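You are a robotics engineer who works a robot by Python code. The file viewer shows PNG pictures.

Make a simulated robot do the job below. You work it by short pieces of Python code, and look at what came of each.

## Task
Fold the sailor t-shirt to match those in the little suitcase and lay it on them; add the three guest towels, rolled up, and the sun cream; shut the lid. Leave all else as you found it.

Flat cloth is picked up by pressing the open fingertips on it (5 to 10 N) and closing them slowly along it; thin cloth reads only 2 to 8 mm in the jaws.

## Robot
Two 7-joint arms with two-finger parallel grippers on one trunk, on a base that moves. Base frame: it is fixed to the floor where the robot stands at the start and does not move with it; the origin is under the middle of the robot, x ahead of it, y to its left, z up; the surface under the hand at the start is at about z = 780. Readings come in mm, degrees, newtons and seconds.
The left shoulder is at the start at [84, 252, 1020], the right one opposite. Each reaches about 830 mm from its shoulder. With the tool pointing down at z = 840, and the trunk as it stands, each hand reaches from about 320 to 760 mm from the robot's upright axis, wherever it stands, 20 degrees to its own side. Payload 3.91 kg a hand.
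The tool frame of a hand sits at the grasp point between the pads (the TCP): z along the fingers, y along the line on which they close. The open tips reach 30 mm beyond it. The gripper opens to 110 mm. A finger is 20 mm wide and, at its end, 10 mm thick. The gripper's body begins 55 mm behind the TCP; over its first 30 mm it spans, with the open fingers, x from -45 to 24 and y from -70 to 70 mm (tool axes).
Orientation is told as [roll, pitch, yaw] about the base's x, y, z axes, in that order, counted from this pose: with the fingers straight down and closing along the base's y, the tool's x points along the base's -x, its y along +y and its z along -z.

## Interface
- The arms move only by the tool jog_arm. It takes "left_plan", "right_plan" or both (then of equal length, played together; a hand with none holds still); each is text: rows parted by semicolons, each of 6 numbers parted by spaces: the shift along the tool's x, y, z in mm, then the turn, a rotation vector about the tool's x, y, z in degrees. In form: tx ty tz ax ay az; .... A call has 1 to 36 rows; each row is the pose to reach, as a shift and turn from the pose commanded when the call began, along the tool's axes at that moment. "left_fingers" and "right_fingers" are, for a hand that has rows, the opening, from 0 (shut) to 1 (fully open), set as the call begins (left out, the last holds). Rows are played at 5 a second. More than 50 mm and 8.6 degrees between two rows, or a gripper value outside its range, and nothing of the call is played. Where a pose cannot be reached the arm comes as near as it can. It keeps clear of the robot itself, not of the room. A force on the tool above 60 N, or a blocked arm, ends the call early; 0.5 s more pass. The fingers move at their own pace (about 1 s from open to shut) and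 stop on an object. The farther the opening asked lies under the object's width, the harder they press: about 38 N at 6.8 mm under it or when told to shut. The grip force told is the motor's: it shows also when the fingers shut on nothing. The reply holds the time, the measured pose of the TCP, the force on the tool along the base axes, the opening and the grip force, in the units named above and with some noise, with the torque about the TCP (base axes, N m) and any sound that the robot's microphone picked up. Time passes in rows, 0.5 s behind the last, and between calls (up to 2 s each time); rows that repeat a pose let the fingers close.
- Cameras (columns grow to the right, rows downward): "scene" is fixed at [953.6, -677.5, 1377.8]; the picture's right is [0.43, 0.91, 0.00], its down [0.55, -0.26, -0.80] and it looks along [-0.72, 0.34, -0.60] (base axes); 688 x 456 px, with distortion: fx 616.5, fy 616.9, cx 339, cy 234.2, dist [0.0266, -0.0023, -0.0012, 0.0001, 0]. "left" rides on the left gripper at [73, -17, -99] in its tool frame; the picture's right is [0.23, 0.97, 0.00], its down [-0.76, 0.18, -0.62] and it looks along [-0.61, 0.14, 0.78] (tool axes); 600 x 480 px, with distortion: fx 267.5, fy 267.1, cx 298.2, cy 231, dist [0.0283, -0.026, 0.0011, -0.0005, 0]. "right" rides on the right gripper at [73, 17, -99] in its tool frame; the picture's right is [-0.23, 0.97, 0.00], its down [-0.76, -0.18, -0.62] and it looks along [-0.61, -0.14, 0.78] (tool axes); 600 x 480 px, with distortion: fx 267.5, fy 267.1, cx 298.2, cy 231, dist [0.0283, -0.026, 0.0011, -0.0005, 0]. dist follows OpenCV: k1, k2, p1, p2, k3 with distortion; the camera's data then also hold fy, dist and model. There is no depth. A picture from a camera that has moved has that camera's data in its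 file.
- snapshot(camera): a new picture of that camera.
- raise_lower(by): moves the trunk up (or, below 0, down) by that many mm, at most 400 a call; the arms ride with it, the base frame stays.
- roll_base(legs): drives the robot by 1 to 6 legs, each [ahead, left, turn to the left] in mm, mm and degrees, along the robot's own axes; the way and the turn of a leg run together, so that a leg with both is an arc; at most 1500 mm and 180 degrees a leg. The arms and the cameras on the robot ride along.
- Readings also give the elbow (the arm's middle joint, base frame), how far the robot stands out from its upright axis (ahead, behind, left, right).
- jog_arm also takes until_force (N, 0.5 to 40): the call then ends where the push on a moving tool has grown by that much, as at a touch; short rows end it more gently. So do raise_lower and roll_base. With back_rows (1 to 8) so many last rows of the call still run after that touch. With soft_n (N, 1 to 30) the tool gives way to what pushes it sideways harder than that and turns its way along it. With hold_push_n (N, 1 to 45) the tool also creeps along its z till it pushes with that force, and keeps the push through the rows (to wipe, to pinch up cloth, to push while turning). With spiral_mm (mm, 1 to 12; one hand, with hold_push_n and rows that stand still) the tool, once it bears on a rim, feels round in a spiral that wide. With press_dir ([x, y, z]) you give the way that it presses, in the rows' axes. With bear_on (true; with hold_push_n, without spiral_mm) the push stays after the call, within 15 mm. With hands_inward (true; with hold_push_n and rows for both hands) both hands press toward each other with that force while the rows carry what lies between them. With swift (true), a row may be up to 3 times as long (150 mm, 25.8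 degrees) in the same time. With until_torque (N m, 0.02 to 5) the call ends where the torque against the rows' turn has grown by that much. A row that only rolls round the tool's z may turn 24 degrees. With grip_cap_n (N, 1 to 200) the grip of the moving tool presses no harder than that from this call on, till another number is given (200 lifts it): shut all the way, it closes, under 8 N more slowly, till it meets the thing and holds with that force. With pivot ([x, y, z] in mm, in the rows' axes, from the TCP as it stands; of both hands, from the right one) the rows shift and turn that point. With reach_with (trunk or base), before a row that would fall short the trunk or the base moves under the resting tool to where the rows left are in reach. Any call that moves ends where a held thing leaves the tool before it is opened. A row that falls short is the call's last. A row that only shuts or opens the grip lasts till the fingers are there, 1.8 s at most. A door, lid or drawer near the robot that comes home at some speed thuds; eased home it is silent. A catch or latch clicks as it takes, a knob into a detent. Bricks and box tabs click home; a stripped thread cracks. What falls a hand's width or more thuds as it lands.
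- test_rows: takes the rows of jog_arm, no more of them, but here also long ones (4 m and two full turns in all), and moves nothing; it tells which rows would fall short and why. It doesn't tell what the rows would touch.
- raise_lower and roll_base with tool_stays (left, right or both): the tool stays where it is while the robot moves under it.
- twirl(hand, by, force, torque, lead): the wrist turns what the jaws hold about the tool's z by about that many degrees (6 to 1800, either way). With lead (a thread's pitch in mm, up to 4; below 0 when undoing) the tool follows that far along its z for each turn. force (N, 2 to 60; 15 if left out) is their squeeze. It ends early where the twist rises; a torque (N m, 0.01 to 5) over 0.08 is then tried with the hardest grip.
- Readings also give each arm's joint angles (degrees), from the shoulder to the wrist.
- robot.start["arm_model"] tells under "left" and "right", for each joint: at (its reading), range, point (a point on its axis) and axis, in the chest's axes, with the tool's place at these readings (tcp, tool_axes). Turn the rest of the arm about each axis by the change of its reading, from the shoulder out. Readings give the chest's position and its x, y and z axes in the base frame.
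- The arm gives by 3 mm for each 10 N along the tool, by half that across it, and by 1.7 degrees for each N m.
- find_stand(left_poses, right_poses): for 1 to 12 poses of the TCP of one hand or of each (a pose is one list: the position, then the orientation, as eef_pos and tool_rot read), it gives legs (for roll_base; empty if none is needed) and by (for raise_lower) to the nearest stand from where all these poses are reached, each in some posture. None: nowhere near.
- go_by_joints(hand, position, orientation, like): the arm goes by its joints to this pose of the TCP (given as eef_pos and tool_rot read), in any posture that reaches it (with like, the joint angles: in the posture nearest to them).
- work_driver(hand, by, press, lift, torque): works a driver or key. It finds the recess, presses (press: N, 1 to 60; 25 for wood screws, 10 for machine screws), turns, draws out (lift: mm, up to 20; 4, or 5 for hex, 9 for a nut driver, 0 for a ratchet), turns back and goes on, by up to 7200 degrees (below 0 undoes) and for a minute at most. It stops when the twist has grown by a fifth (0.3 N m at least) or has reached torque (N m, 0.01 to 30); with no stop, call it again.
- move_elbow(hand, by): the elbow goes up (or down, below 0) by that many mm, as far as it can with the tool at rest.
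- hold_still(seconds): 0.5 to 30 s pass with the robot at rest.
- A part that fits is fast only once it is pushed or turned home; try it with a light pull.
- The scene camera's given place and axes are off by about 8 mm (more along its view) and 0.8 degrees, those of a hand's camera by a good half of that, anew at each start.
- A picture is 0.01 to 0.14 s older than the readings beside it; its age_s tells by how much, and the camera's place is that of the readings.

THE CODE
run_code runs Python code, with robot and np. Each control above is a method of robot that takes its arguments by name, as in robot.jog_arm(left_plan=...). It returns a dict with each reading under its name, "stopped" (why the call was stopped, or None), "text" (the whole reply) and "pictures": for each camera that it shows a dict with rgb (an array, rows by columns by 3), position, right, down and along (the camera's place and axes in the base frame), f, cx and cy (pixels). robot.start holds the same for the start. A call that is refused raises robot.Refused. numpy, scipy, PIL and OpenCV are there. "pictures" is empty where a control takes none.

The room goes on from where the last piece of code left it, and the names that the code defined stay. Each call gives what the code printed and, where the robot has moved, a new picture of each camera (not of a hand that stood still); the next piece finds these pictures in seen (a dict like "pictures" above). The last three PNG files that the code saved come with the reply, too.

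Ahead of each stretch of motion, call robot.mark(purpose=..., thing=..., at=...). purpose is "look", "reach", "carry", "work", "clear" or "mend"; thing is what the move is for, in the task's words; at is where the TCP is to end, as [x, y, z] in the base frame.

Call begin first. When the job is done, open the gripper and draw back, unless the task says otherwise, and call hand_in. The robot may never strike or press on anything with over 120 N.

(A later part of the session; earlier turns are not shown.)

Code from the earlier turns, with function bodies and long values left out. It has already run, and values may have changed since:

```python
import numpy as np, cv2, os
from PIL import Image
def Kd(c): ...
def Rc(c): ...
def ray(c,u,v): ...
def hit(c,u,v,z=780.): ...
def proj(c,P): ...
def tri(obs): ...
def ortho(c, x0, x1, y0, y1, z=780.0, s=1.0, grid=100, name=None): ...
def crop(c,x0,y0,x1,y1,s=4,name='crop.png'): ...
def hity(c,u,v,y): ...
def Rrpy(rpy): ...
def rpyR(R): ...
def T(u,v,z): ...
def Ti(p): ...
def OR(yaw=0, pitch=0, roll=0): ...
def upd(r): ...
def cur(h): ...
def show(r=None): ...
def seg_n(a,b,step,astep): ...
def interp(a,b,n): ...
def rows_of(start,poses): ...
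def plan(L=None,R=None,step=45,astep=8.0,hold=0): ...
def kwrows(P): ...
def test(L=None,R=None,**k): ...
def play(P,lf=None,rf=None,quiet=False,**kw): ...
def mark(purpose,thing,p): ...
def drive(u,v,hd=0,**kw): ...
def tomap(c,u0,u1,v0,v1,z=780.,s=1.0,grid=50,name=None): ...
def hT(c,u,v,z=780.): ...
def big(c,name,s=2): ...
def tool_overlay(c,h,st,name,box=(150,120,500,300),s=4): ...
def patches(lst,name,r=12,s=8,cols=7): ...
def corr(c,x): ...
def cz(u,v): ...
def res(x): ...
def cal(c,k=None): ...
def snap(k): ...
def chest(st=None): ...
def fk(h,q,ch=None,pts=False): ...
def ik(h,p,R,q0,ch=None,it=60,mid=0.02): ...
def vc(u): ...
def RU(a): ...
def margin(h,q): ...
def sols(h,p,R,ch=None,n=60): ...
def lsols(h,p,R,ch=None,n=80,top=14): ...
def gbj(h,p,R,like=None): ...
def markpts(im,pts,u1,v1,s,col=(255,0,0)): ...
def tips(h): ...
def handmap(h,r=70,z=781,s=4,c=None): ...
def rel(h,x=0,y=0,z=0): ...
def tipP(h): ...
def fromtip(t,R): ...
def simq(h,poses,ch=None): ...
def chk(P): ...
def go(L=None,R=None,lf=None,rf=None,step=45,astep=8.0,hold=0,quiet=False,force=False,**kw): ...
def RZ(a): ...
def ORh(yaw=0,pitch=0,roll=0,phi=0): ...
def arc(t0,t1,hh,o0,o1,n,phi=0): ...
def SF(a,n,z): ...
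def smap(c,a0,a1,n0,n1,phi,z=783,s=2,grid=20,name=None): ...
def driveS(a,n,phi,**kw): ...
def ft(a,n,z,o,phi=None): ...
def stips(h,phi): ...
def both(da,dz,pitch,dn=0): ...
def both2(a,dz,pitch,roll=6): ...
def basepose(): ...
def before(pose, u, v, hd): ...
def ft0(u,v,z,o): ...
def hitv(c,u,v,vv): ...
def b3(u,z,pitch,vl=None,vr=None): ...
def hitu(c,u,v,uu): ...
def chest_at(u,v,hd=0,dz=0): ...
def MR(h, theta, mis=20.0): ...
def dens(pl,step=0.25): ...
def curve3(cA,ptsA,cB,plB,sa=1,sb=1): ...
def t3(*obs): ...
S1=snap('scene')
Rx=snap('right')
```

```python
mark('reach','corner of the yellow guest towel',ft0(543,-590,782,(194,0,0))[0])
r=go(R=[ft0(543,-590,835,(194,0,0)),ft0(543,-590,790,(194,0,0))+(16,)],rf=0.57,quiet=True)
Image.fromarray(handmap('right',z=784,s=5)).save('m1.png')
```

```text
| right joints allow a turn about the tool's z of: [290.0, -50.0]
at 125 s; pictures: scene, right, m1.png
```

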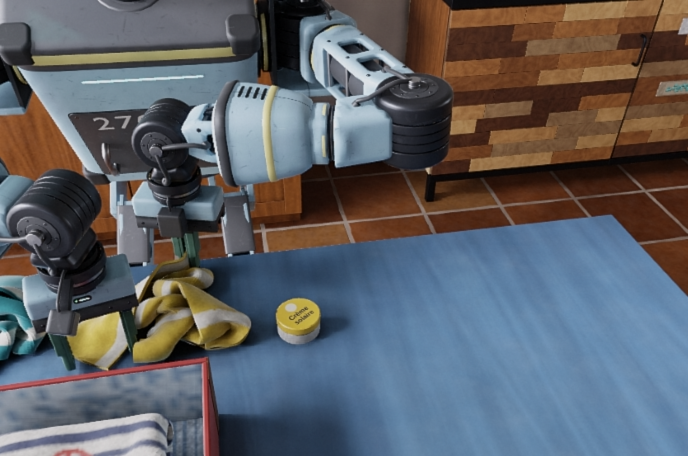

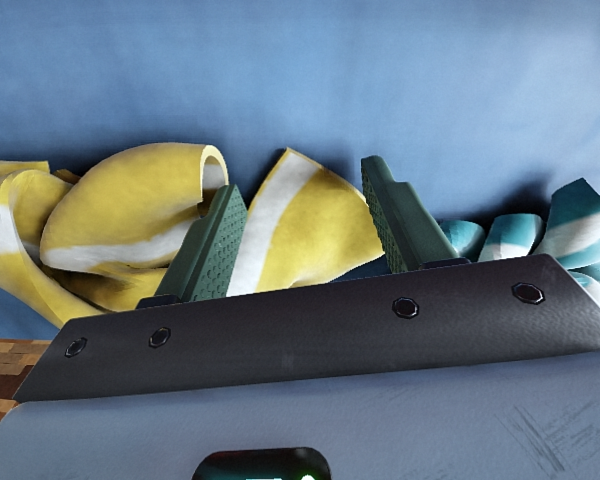

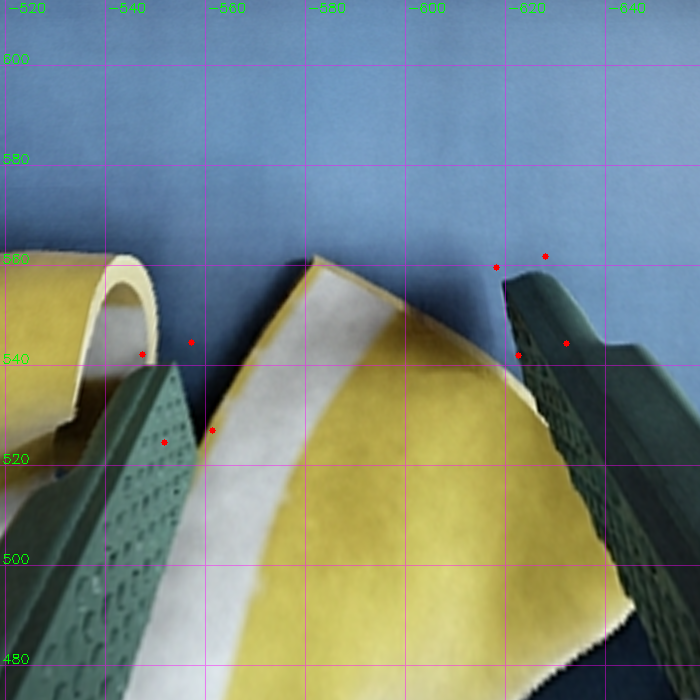

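```python
r=play({'right':[rel('right',-2,0,5)]*3},hold_push_n=3,quiet=True); print(tipP('right'))
r=play({'right':[cur('right')]*6},rf=0,hold_push_n=3,grip_cap_n=35)
```

```text
| right joints allow a turn about the tool's z of: [300.0, -50.0]
[ 541.53390073 -590.22560865  784.50045692]
  | right joints allow a turn about the tool's z of: [300.0, -50.0]
l uvz [ 386.3 -480.3  815. ] zaxis [-0.  0. -1.] yaxis [0.26 0.97 0.  ] F [ 0.3 -0.3  0.1] open 3.1 gf 37.5 q [125, 22, -94, 125, 88, -87, 88] elb [ 427. -176. 1023.]
r uvz [ 541.  -590.1  814.8] zaxis [-0.  0. -1.] yaxis [ 0.24 -0.97 -0.01] F [-0.1  0.5  2.7] open 4.4 gf 37.9 q [118, 23, -84, 96, 84, -94, -121] elb [ 423. -875.  987.]
t 129.4 base uv [  21. -522.] hd 0.0 chest [  91. -523. 1034.] travel [-283.0, 231.0] out [620.0, 320.0, 410.0, 410.0]
at 129 s; pictures: scene, right
```

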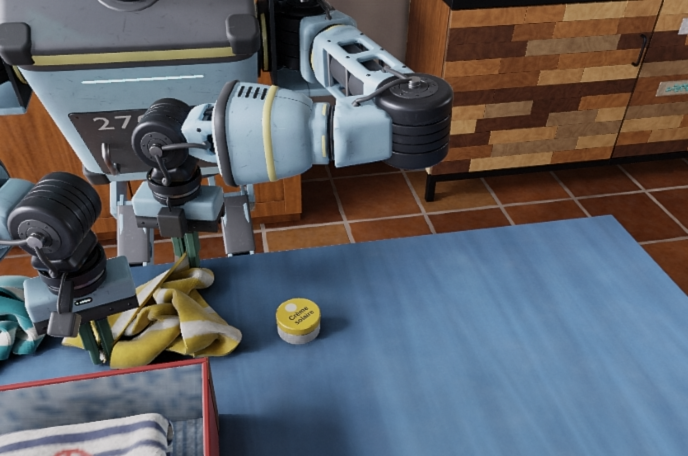

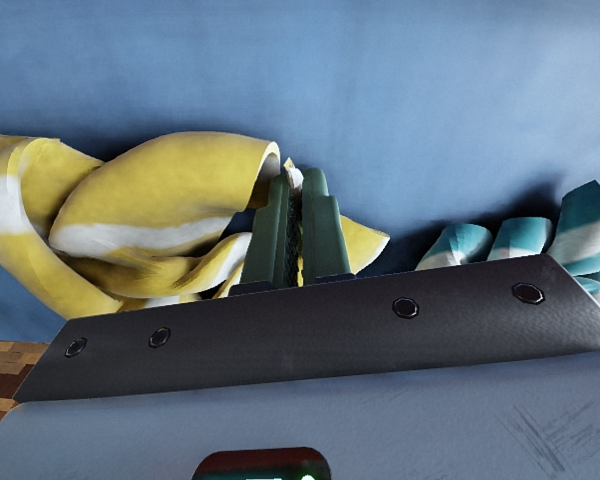

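```python
mark('carry','yellow guest towel',ft0(500,-432,1190,(-90,22,-4))[0])
Lw=[ft0(390,-478,830,(-20,0,0))+(20,),ft0(425,-452,920,(-52,4,0))+(25,),ft0(480,-434,1040,(-88,12,-3))+(30,),ft0(500,-432,1190,(-90,22,-4))+(35,)]
Rw=[ft0(540,-592,830,(188,0,0)),ft0(518,-615,920,(145,4,0)),ft0(485,-628,1040,(93,12,3)),ft0(500,-630,1193,(90,22,4))]
r=go(L=Lw,R=Rw,hold=1)
```

```text
| left joints allow a turn about the tool's z of: [150.0, -130.0]
  | right joints allow a turn about the tool's z of: [60.0, -150.0]
l uvz [ 488.2 -428.9 1217.7] zaxis [ 0.38 -0.07 -0.92] yaxis [0.93 0.01 0.38] F [ 1.3 -2.7 -0.7] open 3.1 gf 38.4 q [160, 22, -69, 88, 104, -113, -18] elb [ 360. -169. 1217.]
r uvz [ 487.  -630.9 1219.5] zaxis [ 0.37  0.07 -0.93] yaxis [-0.93  0.01 -0.37] F [-0.5  3.2  0.1] open 4.4 gf 37.8 q [163, 25, -73, 88, 107, -110, -20] elb [ 346. -892. 1225.]
t 134.3 base uv [  21. -522.] hd 0.0 chest [  91. -523. 1034.] travel [-283.0, 231.0] out [500.0, 320.0, 430.0, 440.0]
at 134 s; pictures: scene, right, left
```

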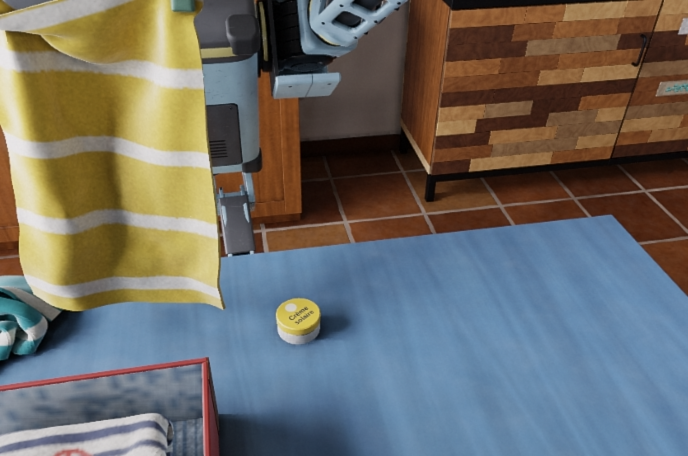

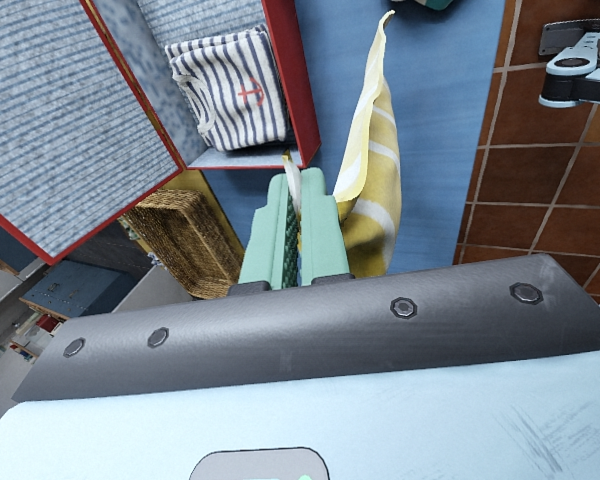

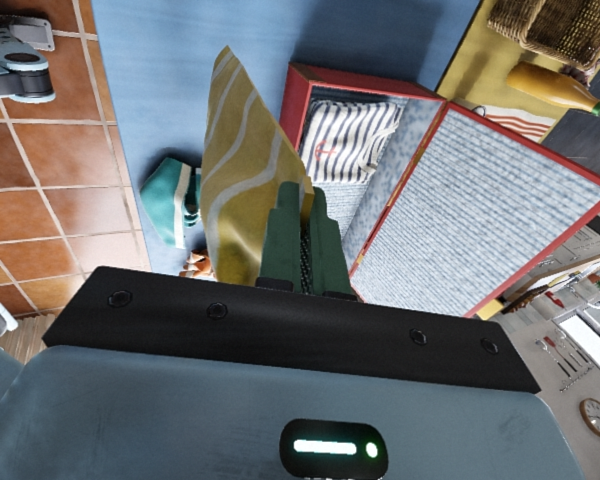

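```python
S1=snap('scene'); Rx=snap('right'); Lx=snap('left')
print('botL',t3((S1,224,309),(Lx,227,45)))
print([hitu(S1,u,v,497) for u,v in [(224,309),(218,291),(216,231),(208,159),(202,80),(197,5),(20,258),(14,215),(6,140),(0,62)]])
crop(S1,0,0,260,330,3.3,'c1.png')
print(tipP('left'),tipP('right'))
```

```text
botL (array([ 526.1, -434.4,  826.5]), 0.2)
[array([ 497. , -436.7,  798.6]), array([ 497., -441.,  832.]), array([ 497. , -432.8,  929.3]), array([ 497. , -430.3, 1029.4]), array([ 497. , -425.2, 1121.5]), array([ 497. , -420.4, 1195.7]), array([ 497. , -658. ,  917.3]), array([ 497. , -646.8,  977.6]), array([ 497. , -627.2, 1069.4]), array([ 497. , -607.7, 1150.4])]
[ 499.54423393 -430.96485136 1189.98494913] [ 498.19243704 -628.82110271 1191.73271726]
at 137 s; pictures: c1.png
```

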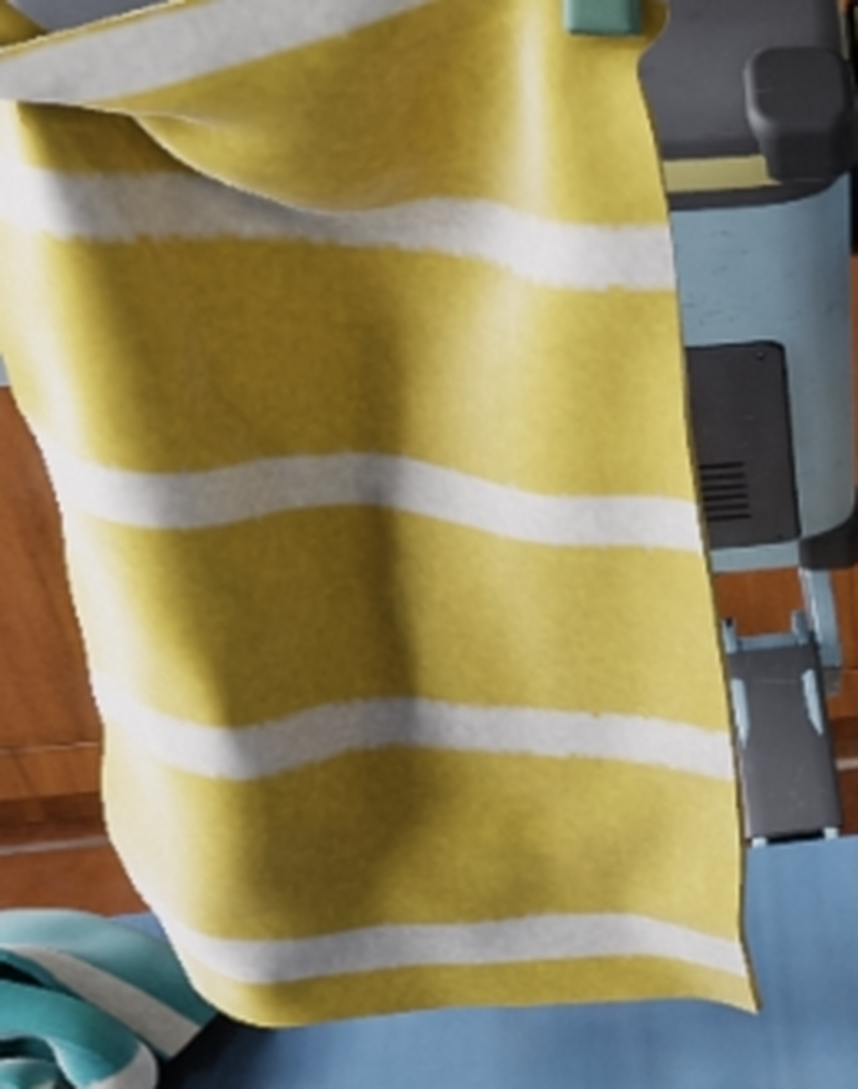

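```python
mark('carry','yellow guest towel',ft0(345,28,785,(-90,48,-4))[0])
r=go(L=[ft0(520,-432,1212,(-90,32,-4))],R=[ft0(520,-628,1214,(90,32,4))],quiet=True)
r=drive(65,-62,0)
tl,tr=tipP('left'),tipP('right'); print(tl,tr)
def b4(u,z,pitch,vc,half=98,roll=4): return ft0(u,vc+half,z,(-90,pitch,-roll)),ft0(u,vc-half,z+3,(90,pitch,roll))
def two(seq,f,*a): return {'left':[f(*s,*a)[0] for s in seq],'right':[f(*s,*a)[1] for s in seq]}
VC=-70
seq=[(585,1208,32),(620,1200,32),(660,1190,32),(700,1180,32),(728,1172,32),(738,1166,32),(738,1160,32),(730,1146,32),(712,1126,32),(688,1102,32),(660,1075,32),(630,1046,32),(600,1016,32),(578,992,32),(565,975,32)]
P=two(seq,b4,VC)
if chk(P): r=play(P)
```

```text
| left joints allow a turn about the tool's z of: [150.0, -130.0]
  | right joints allow a turn about the tool's z of: [60.0, -150.0]
l uvz [ 548.5   28.7 1237.5] zaxis [ 0.53 -0.07 -0.85] yaxis [0.85 0.02 0.53] F [ 1.3 -2.  -0.1] open 3.1 gf 38.2 q [162, 23, -69, 89, 96, -109, -20] elb [ 399.  291. 1223.]
r uvz [ 548.4 -171.7 1239.3] zaxis [ 0.53  0.06 -0.84] yaxis [-0.85  0.02 -0.53] F [-0.6  2.1  0.2] open 4.4 gf 37.3 q [165, 26, -73, 89, 99, -107, -22] elb [ 385. -433. 1231.]
t 142.4 base uv [ 68. -62.] hd -0.2 chest [ 135.  -64. 1034.] travel [-283.0, 231.0] out [510.0, 320.0, 430.0, 440.0]
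[ 564.34413752   26.65684902 1212.12053119] [ 564.35483238 -169.89143713 1213.96429808]
  | left joints allow a turn about the tool's z of: [170.0, -180.0]
  | right joints allow a turn about the tool's z of: [180.0, -170.0]
l uvz [ 548.6   30.5 1000.4] zaxis [ 0.53 -0.07 -0.85] yaxis [0.85 0.02 0.53] F [ 1.2 -1.8  0. ] open 3.1 gf 37.8 q [140, 33, -79, 123, 79, -95, -1] elb [ 434.  347. 1105.]
r uvz [ 548.4 -169.  1003.8] zaxis [ 0.53  0.07 -0.85] yaxis [-0.85  0.02 -0.53] F [-0.2  1.9  0.2] open 4.4 gf 37.9 q [144, 36, -83, 124, 81, -91, -2] elb [ 420. -486. 1122.]
t 146.1 base uv [ 68. -62.] hd -0.2 chest [ 135.  -63. 1034.] travel [-283.0, 231.0] out [500.0, 320.0, 480.0, 490.0]
at 146 s; pictures: scene, right, left
```

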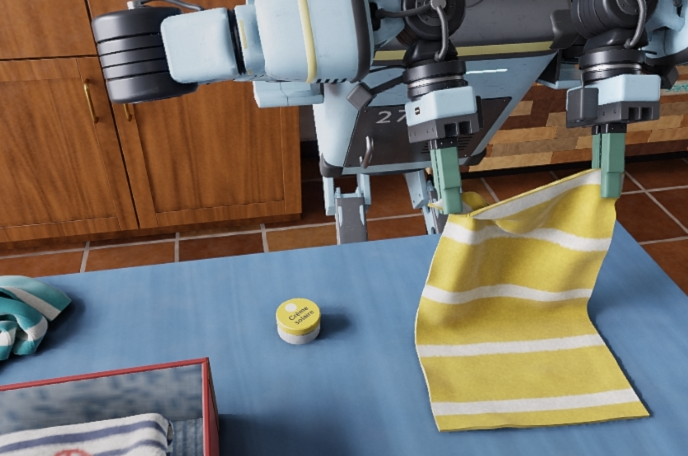

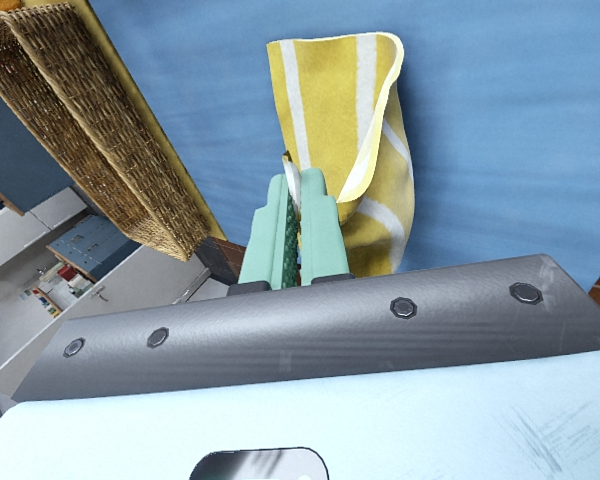

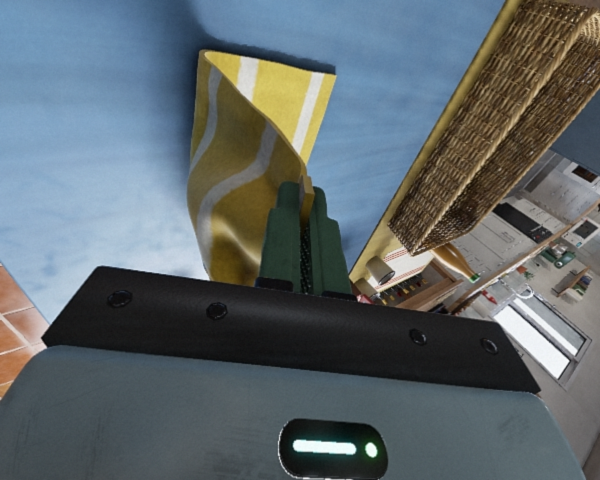

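```python
r=upd(robot.roll_base(legs=[[-160,0,0]]))
tl,tr=tipP('left'),tipP('right'); print(tl,tr)
seq=[(395,950,34),(383,920,36),(370,890,39),(358,860,42),(349,833,45),(344,812,47),(342,800,48)]
P=two(seq,b4,VC)
if chk(P): r=play(P)
S1=snap('scene'); tomap(S1,280,760,-230,90,z=783,s=2,grid=20,name='m1.png')
```

```text
[403.84278138  28.07876138 974.88684411] [ 403.58515704 -166.90867183  978.3451933 ]
NOT OK: left hand would fall short: row 5, 6, 7 (row 5: joint 4 at its end (1 is at the shoulder); short by 7.0 mm and 1.0 degrees; the last pose is in reach with the trunk moved by 50.0 mm; with reach_with the robot looks for a place from which the rows are in reach)
right hand would fall short: row 5, 6, 7 (row 5: joint 4 at its end (1 is at the shoulder); short by 25.0 mm and 3.0 degrees; the last pose is in reach with the trunk moved by 50.0 mm; with reach_with the robot looks for a place from which the rows are in reach)
at 149 s; pictures: scene, right, left, m1.png
```

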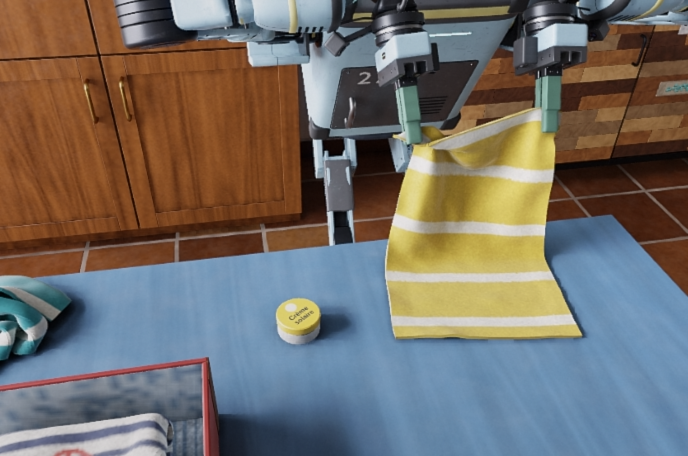

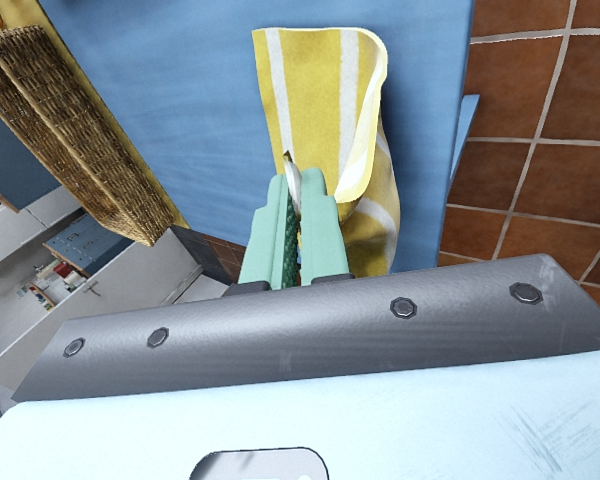

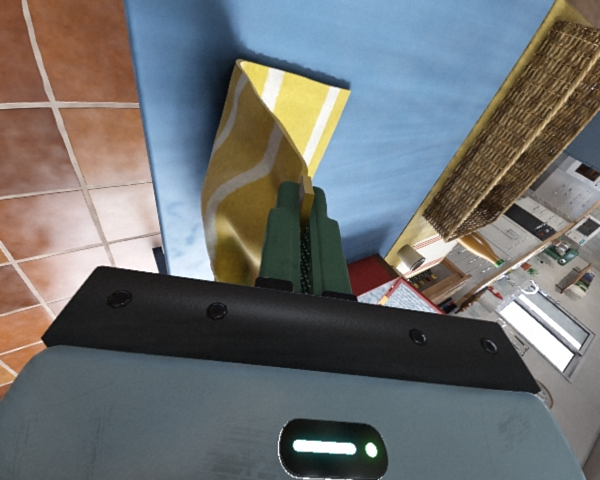

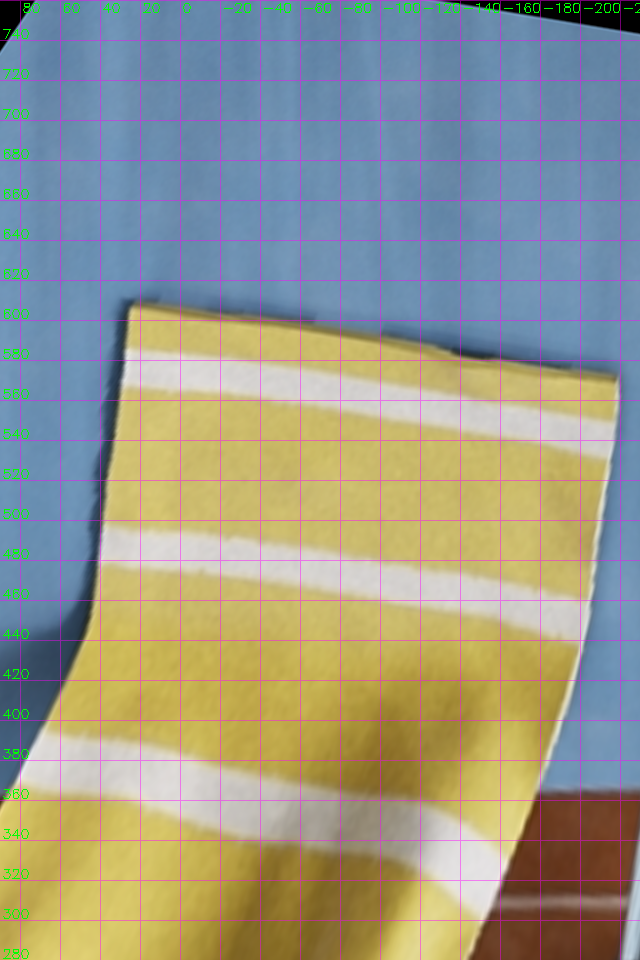

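```python
seq=[(404,965,32),(404,950,32),(404,935,32),(404,920,32),(404,905,32),(404,895,32),(404,890,32)]
P=two(seq,b4,VC)
if chk(P): r=play(P)
S1=snap('scene'); a=tomap(S1,280,760,-250,90,z=783,s=1.5,grid=20)
robot.hold_still(seconds=2); S2=snap('scene'); b=tomap(S2,280,760,-250,90,z=783,s=1.5,grid=20)
Image.fromarray(np.hstack([a,b])).save('m1.png')
```

```text
| left joints allow a turn about the tool's z of: [180.0, -180.0]
  | right joints allow a turn about the tool's z of: [180.0, -180.0]
l uvz [388.4  29.6 914.9] zaxis [ 0.53 -0.07 -0.85] yaxis [0.85 0.01 0.53] F [ 1.  -1.7  0.2] open 3.1 gf 38.7 q [130, 34, -86, 128, 67, -91, 3] elb [ 281.  350. 1056.]
r uvz [ 387.7 -169.7  918. ] zaxis [ 0.53  0.07 -0.85] yaxis [-0.85  0.02 -0.53] F [-0.2  1.6 -0.1] open 4.4 gf 37.7 q [136, 37, -90, 129, 69, -87, 3] elb [ 269. -490. 1078.]
t 151.5 base uv [-95. -61.] hd -0.1 chest [ -26.  -63. 1035.] travel [-283.0, 231.0] out [510.0, 320.0, 480.0, 490.0]
at 154 s; pictures: scene, right, left, m1.png
```

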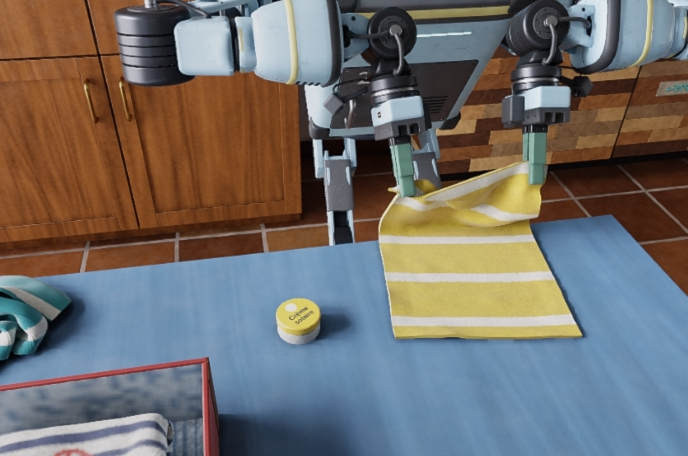

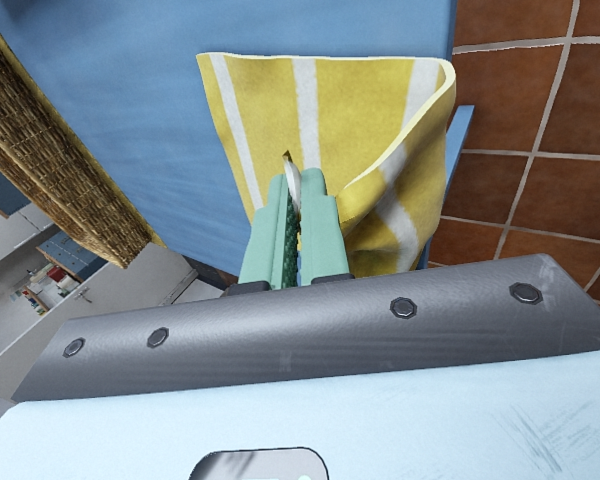

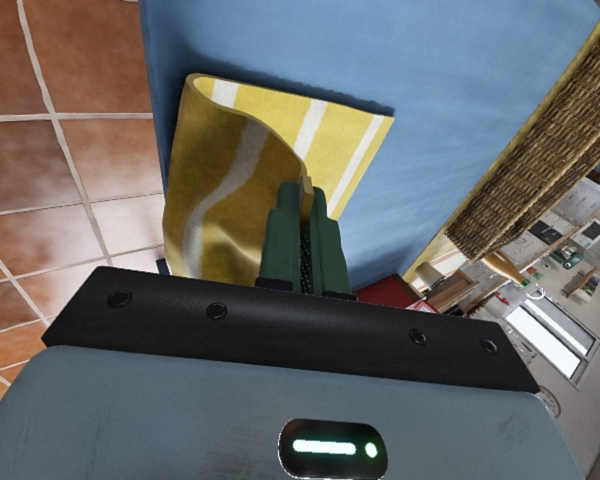

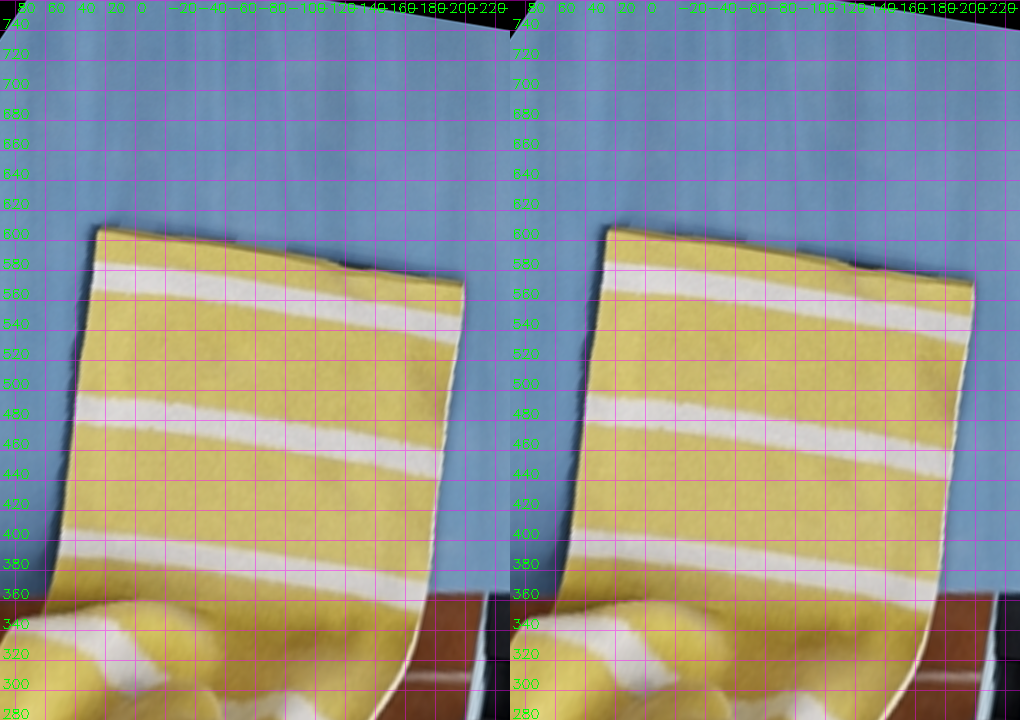

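```python
def b5(u,z,pitch,w,vc,off=28,half=96.5,roll=4):
    # w: direction of the sheet from the hands, 0 = down, 90 = forward
    d=off*np.array([np.sin(np.radians(w)),-np.cos(np.radians(w))])
    return ft0(u-d[0]/2,vc+half,z-d[1]/2,(-90,pitch,-roll)),ft0(u+d[0]/2,vc-half,z+3+d[1]/2,(90,pitch,roll))
mark('mend','yellow guest towel',ft0(345,28,795,(-90,12,-4))[0])
seq=[(410,910,32,40),(425,945,32,20),(450,985,32,0),(480,1025,32,0),(510,1062,32,0),(540,1098,32,0),(567,1132,33,0),(588,1160,34,0),(600,1178,35,0),(604,1184,35,0)]
P=two(seq,b5,VC)
if chk(P):
    r=play(P,quiet=True)
    r=drive(8,-70,0)
    print(tipP('left'),tipP('right'))
    S1=snap('scene'); Lx=snap('left'); Rx=snap('right')
```

```text
Traceback (most recent call last):
  File "code68", line 10, in <module>
    r=play(P,quiet=True)
  File "code5", line 37, in play
    r=upd(robot.jog_arm(**a,**kw)); PIC.update(r.get('pictures',{}))
          ~~~~~~~~~~~~~^^^^^^^^^^
Refused: row 3 steps farther than a row can; nothing moved
at 154 s; pictures: scene
```

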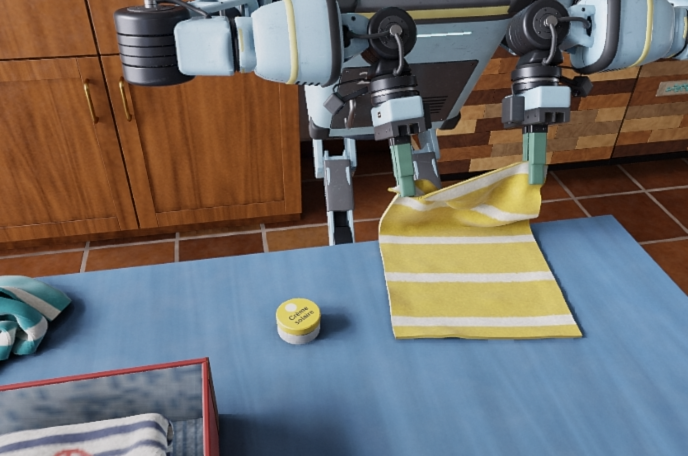

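```python
def dense(P,step=46,astep=8.3):
    out={h:[] for h in P}; last={h:cur(h) for h in P}
    for i in range(len(next(iter(P.values())))):
        n=max(seg_n(last[h],P[h][i],step,astep) for h in P)
        for h in P: out[h]+=interp(last[h],P[h][i],n); last[h]=P[h][i]
    return out
def run(P,lf=None,rf=None,**kw):
    P=dense(P)
    if not chk(P): raise RuntimeError('rows fall short')
    return play(P,lf,rf,**kw)
seq=[(410,908,32,40),(424,938,32,25),(447,972,32,10),(474,1008,32,0),(502,1043,32,0),(530,1078,32,0),(557,1112,33,0),(580,1146,34,0),(597,1174,35,0),(604,1186,35,0)]
r=run(two(seq,b5,VC),quiet=True)
r=drive(8,-70,0)
print(tipP('left'),tipP('right'))
S1=snap('scene'); Lx=snap('left'); Rx=snap('right')
```

```text
| left joints allow a turn about the tool's z of: [110.0, -230.0]
  | right joints allow a turn about the tool's z of: [220.0, -120.0]
l uvz [ 689.5   23.1 1223.7] zaxis [ 0.57 -0.06 -0.82] yaxis [0.82 0.02 0.57] F [ 1.7 -2.7 -0.8] open 3.1 gf 38.3 q [156, 6, -76, 41, 81, -94, -54] elb [ 374.  185. 1204.]
r uvz [ 691.  -175.8 1199.7] zaxis [ 0.57  0.07 -0.82] yaxis [-0.82  0.02 -0.57] F [-0.4  2.3  0.8] open 4.4 gf 37.6 q [155, 11, -81, 50, 84, -91, -51] elb [ 378. -356. 1196.]
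t 157.8 base uv [  7. -70.] hd 0.1 chest [  78.  -71. 1034.] travel [-283.0, 231.0] out [710.0, 320.0, 330.0, 360.0]
[ 706.73291758   21.25033    1199.20666857] [ 708.07233834 -173.77630187 1175.11687138]
at 158 s; pictures: scene, right, left
```

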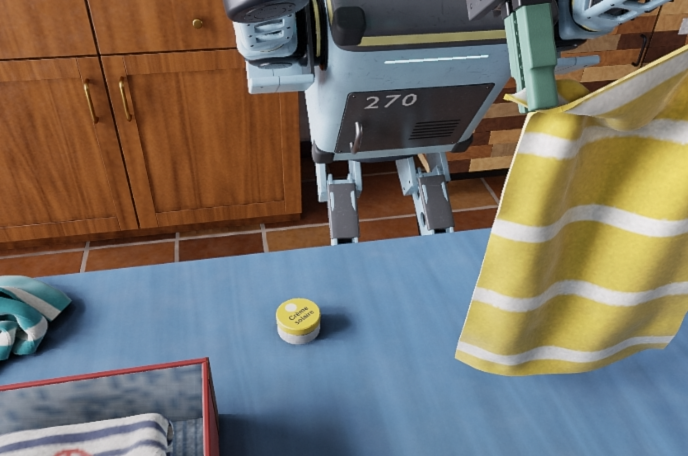

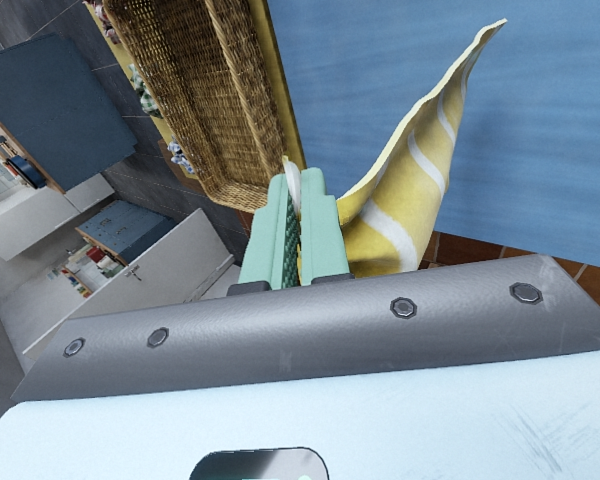

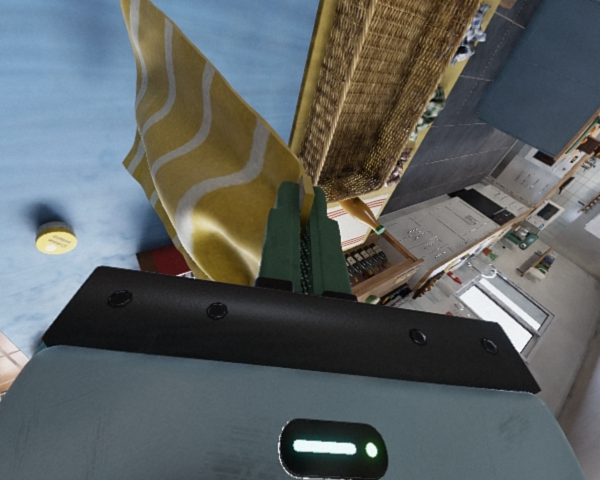

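```python
print(t3((S1,456,357),(Rx,507,20),(Lx,123,162)))
S2=snap('scene'); Rx=snap('right'); Lx=snap('left')
Image.fromarray(np.hstack([S2['rgb'][:,300:],Rx['rgb'][:456,200:],Lx['rgb'][:456,:400]])).save('c1.png')
print(robot.hold_still.__doc__)
```

```text
(array([ 656.9, -170.5,  832.5]), 0.6)
None
at 160 s; pictures: c1.png
```

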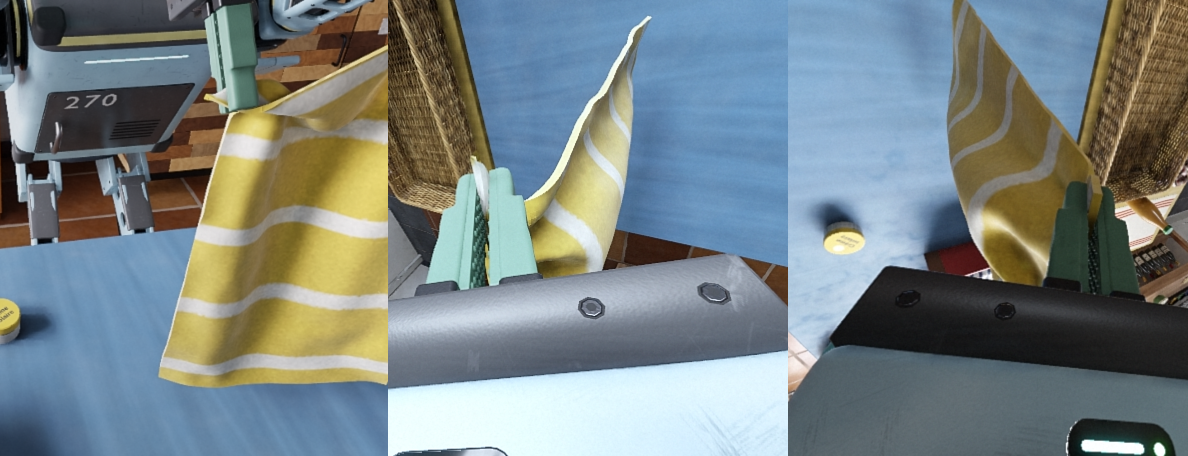

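```python
mark('carry','yellow guest towel',ft0(345,28,795,(-90,14,-4))[0])
seq=[(722,1178,35,0),(736,1165,35,0),(742,1152,35,0),(738,1140,35,0),(724,1124,35,0),(702,1102,35,0),(674,1075,34,5),(642,1044,33,10),(608,1012,32,15),(574,980,30,20),(540,948,28,30),(506,916,26,40),(474,887,24,50),(444,861,22,60),(418,840,20,70),(397,825,18,80),(384,817,17,85)]
r=run(two(seq,b5,VC))
S1=snap('scene'); tomap(S1,280,780,-250,90,z=783,s=2,grid=20,name='m1.png')
```

```text
NOT OK: left hand would fall short: row 21 (row 21: joint 4 at its end (1 is at the shoulder); short by 4.0 mm and 0.0 degrees; the last pose is in reach with the trunk moved by 50.0 mm; with reach_with the robot looks for a place from which the rows are in reach)
Traceback (most recent call last):
  File "code71", line 4, in <module>
    r=run(two(seq,b5,VC))
  File "code69", line 10, in run
    if not chk(P): raise RuntimeError('rows fall short')
                   ^^^^^^^^^^^^^^^^^^^^^^^^^^^^^^^^^^^^^
RuntimeError: rows fall short
at 161 s; pictures: scene
```

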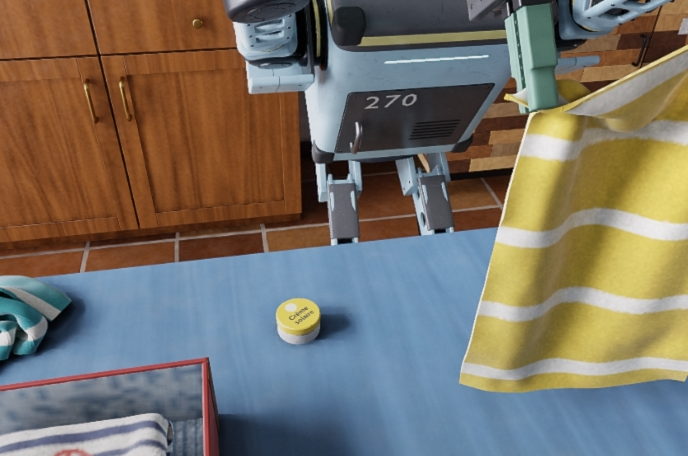

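```python
seq=[(722,1178,35,0),(736,1165,35,0),(742,1152,35,0),(738,1140,35,0),(724,1124,35,0),(702,1102,35,0),(674,1075,34,5),(642,1044,32,10),(608,1012,30,15),(574,980,27,20),(540,948,24,30),(506,916,21,40),(474,887,18,50),(444,861,15,60),(418,840,12,70),(397,825,9,80),(384,817,7,85)]
r=run(two(seq,b5,VC))
S1=snap('scene'); tomap(S1,280,780,-250,90,z=783,s=2,grid=20,name='m1.png')
```

```text
| left joints allow a turn about the tool's z of: [180.0, -160.0]
  | right joints allow a turn about the tool's z of: [160.0, -180.0]
l uvz [365.7  28.7 848.1] zaxis [ 0.13 -0.07 -0.99] yaxis [0.99 0.   0.13] F [ 1.1 -4.  -1.1] open 3.1 gf 38.2 q [124, 35, -86, 138, 84, -90, 13] elb [ 384.  347. 1021.]
r uvz [ 393.4 -168.4  848.9] zaxis [ 0.13  0.08 -0.99] yaxis [-0.99  0.   -0.13] F [-0.8  3.3  0.7] open 4.4 gf 38.1 q [128, 35, -91, 133, 85, -86, 8] elb [ 383. -491. 1040.]
t 167.7 base uv [  8. -70.] hd 0.1 chest [  78.  -71. 1034.] travel [-283.0, 231.0] out [440.0, 320.0, 480.0, 480.0]
at 168 s; pictures: scene, right, left, m1.png
```

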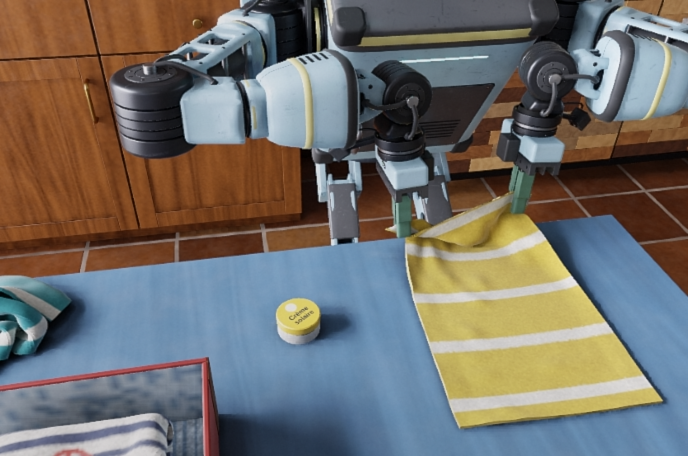

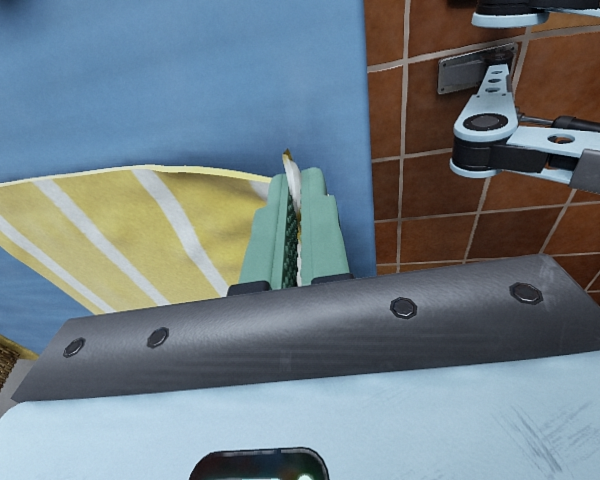

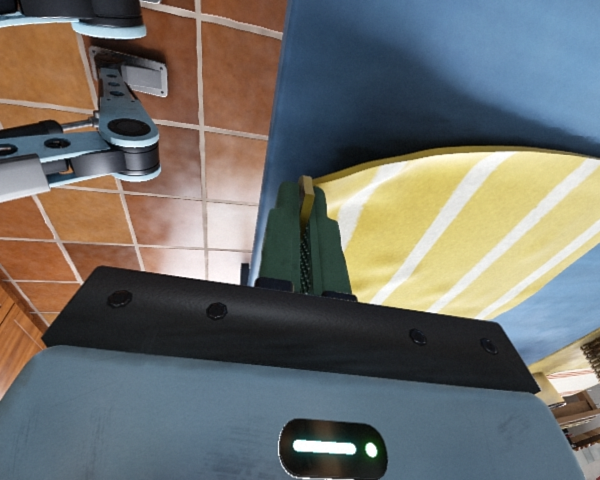

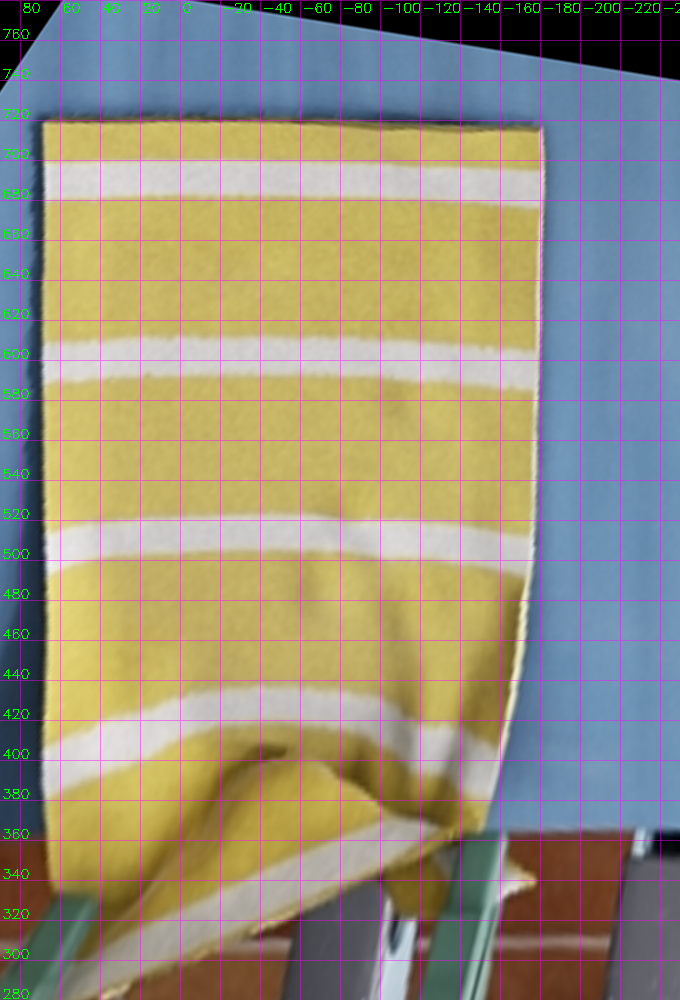

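```python
r=run(two([(377,811,6,90),(369,804,5,90),(365,801,4,90)],b5,VC),quiet=True)
mark('clear','yellow guest towel',ft0(350,50,880,(-90,0,-12))[0])
Lw=[ft0(351,26,803,(-90,4,-4)),ft0(350,26,808,(-90,3,-4)),ft0(346,28,825,(-90,1,-4)),ft0(345,36,850,(-90,0,-6)),ft0(350,55,880,(-90,0,-12))]
Rw=[ft0(378,-166,806,(90,4,4)),ft0(374,-166,811,(90,3,4)),ft0(362,-168,828,(90,1,4)),ft0(352,-175,853,(90,0,6)),ft0(350,-185,883,(90,0,12))]
r=go(L=Lw,R=Rw,lf=0.4,rf=0.4)
S1=snap('scene'); Lx=snap('left'); Rx=snap('right'); tomap(S1,280,780,-250,90,z=783,s=2,grid=20,name='m1.png')
```

```text
| left joints allow a turn about the tool's z of: [180.0, -160.0]
  | right joints allow a turn about the tool's z of: [160.0, -180.0]
  | left joints allow a turn about the tool's z of: [180.0, -170.0]
  | right joints allow a turn about the tool's z of: [170.0, -180.0]
l uvz [348.8  61.9 910. ] zaxis [-0.   -0.21 -0.98] yaxis [ 1.  0. -0.] F [ 0.1 -0.1 -0.1] open 44.2 gf 0.0 q [126, 47, -75, 140, 103, -87, 4] elb [ 342.  405. 1038.]
r uvz [ 350.6 -191.2  912.2] zaxis [-0.    0.2  -0.98] yaxis [-1.    0.    0.01] F [ 0.1 -0.1 -0.1] open 44.5 gf 0.1 q [132, 45, -80, 138, 104, -84, 5] elb [ 350. -535. 1060.]
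t 173.3 base uv [  8. -70.] hd 0.1 chest [  78.  -71. 1034.] travel [-283.0, 231.0] out [420.0, 320.0, 540.0, 530.0]
at 174 s; pictures: scene, right, left, m1.png
```

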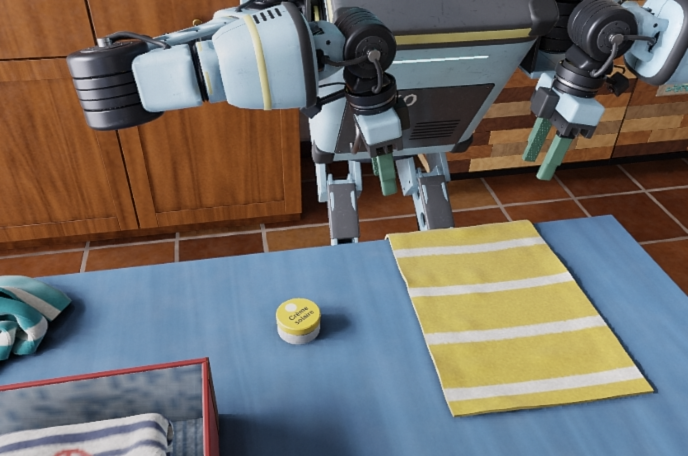

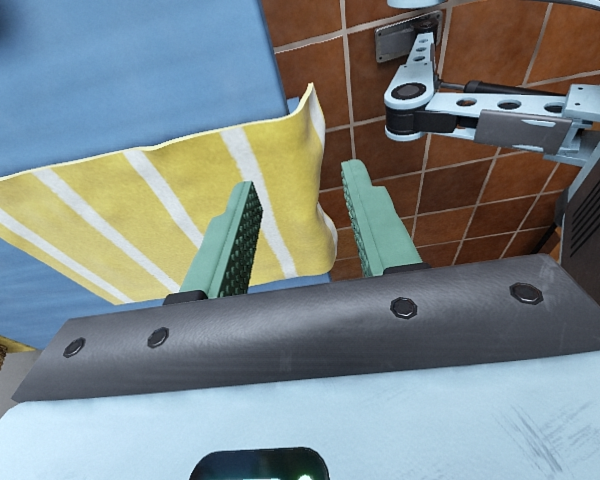

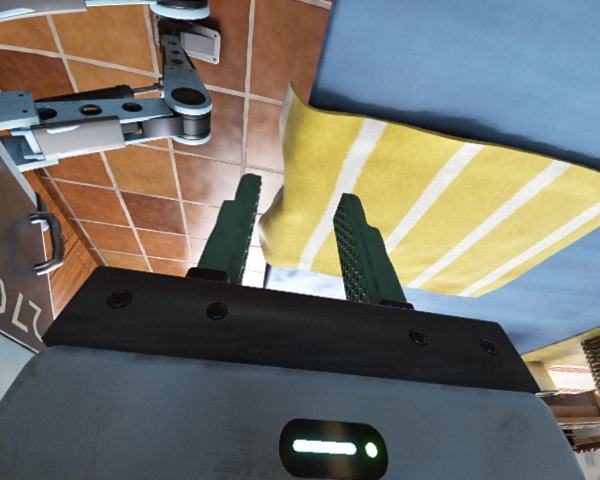

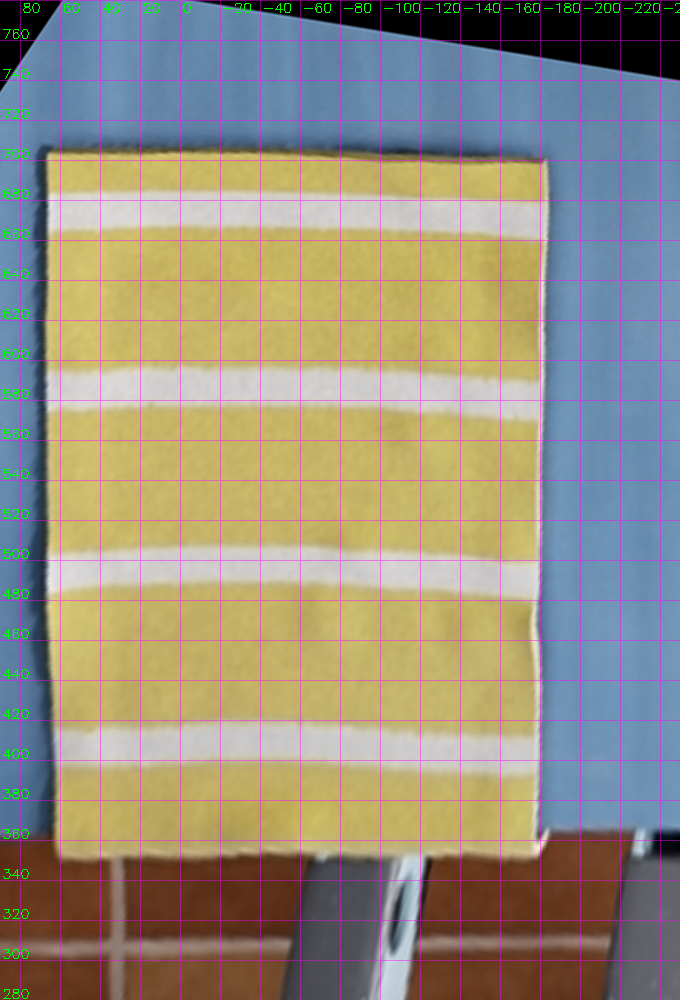

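```python
def ptsv(c,pl,vv): return np.array([hitv(c,u,v,vv) for u,v in pl])
print(ptsv(Lx,[(291,82),(296,94),(303,103),(312,108),(335,112),(362,117),(390,121)],63))
print(ptsv(Rx,[(311,83),(306,94),(300,107),(293,115),(270,119),(242,125),(218,130)],-181))
print(t3((Lx,291,82),(Rx,337,238)),t3((Rx,311,83),(Lx,260,222)))
print('edge',[hT(Lx,u,v,778) for u,v in [(331,5),(320,60),(310,100)]],[hT(Rx,u,v,781.5) for u,v in [(262,5),(275,60),(285,105)]])
crop(Lx,230,40,400,300,4,'c1.png');crop(Rx,200,40,370,300,4,'c2.png')
```

```text
[[334.8  63.  754.5]
 [340.2  63.  774. ]
 [346.3  63.  786. ]
 [353.5  63.  790.3]
 [371.7  63.  787.5]
 [394.1  63.  784.7]
 [418.8  63.  779.6]]
[[ 336.1 -181.   749.4]
 [ 341.4 -181.   767.8]
 [ 347.2 -181.   787.4]
 [ 352.9 -181.   797.2]
 [ 370.6 -181.   795. ]
 [ 393.  -181.   794.2]
 [ 412.8 -181.   793.2]]
(array([336.2,  54.8, 733.8]), 1.3) (array([ 332.5, -167.2,  714. ]), 3.8)
edge [array([349.6, 121.9, 778. ]), array([351.5,  91.3, 778. ]), array([351.6,  62.9, 778. ])] [array([ 356.8, -243.7,  781.5]), array([ 357.4, -213.7,  781.5]), array([ 358.5, -182.5,  781.5])]
at 174 s; pictures: c1.png, c2.png
```

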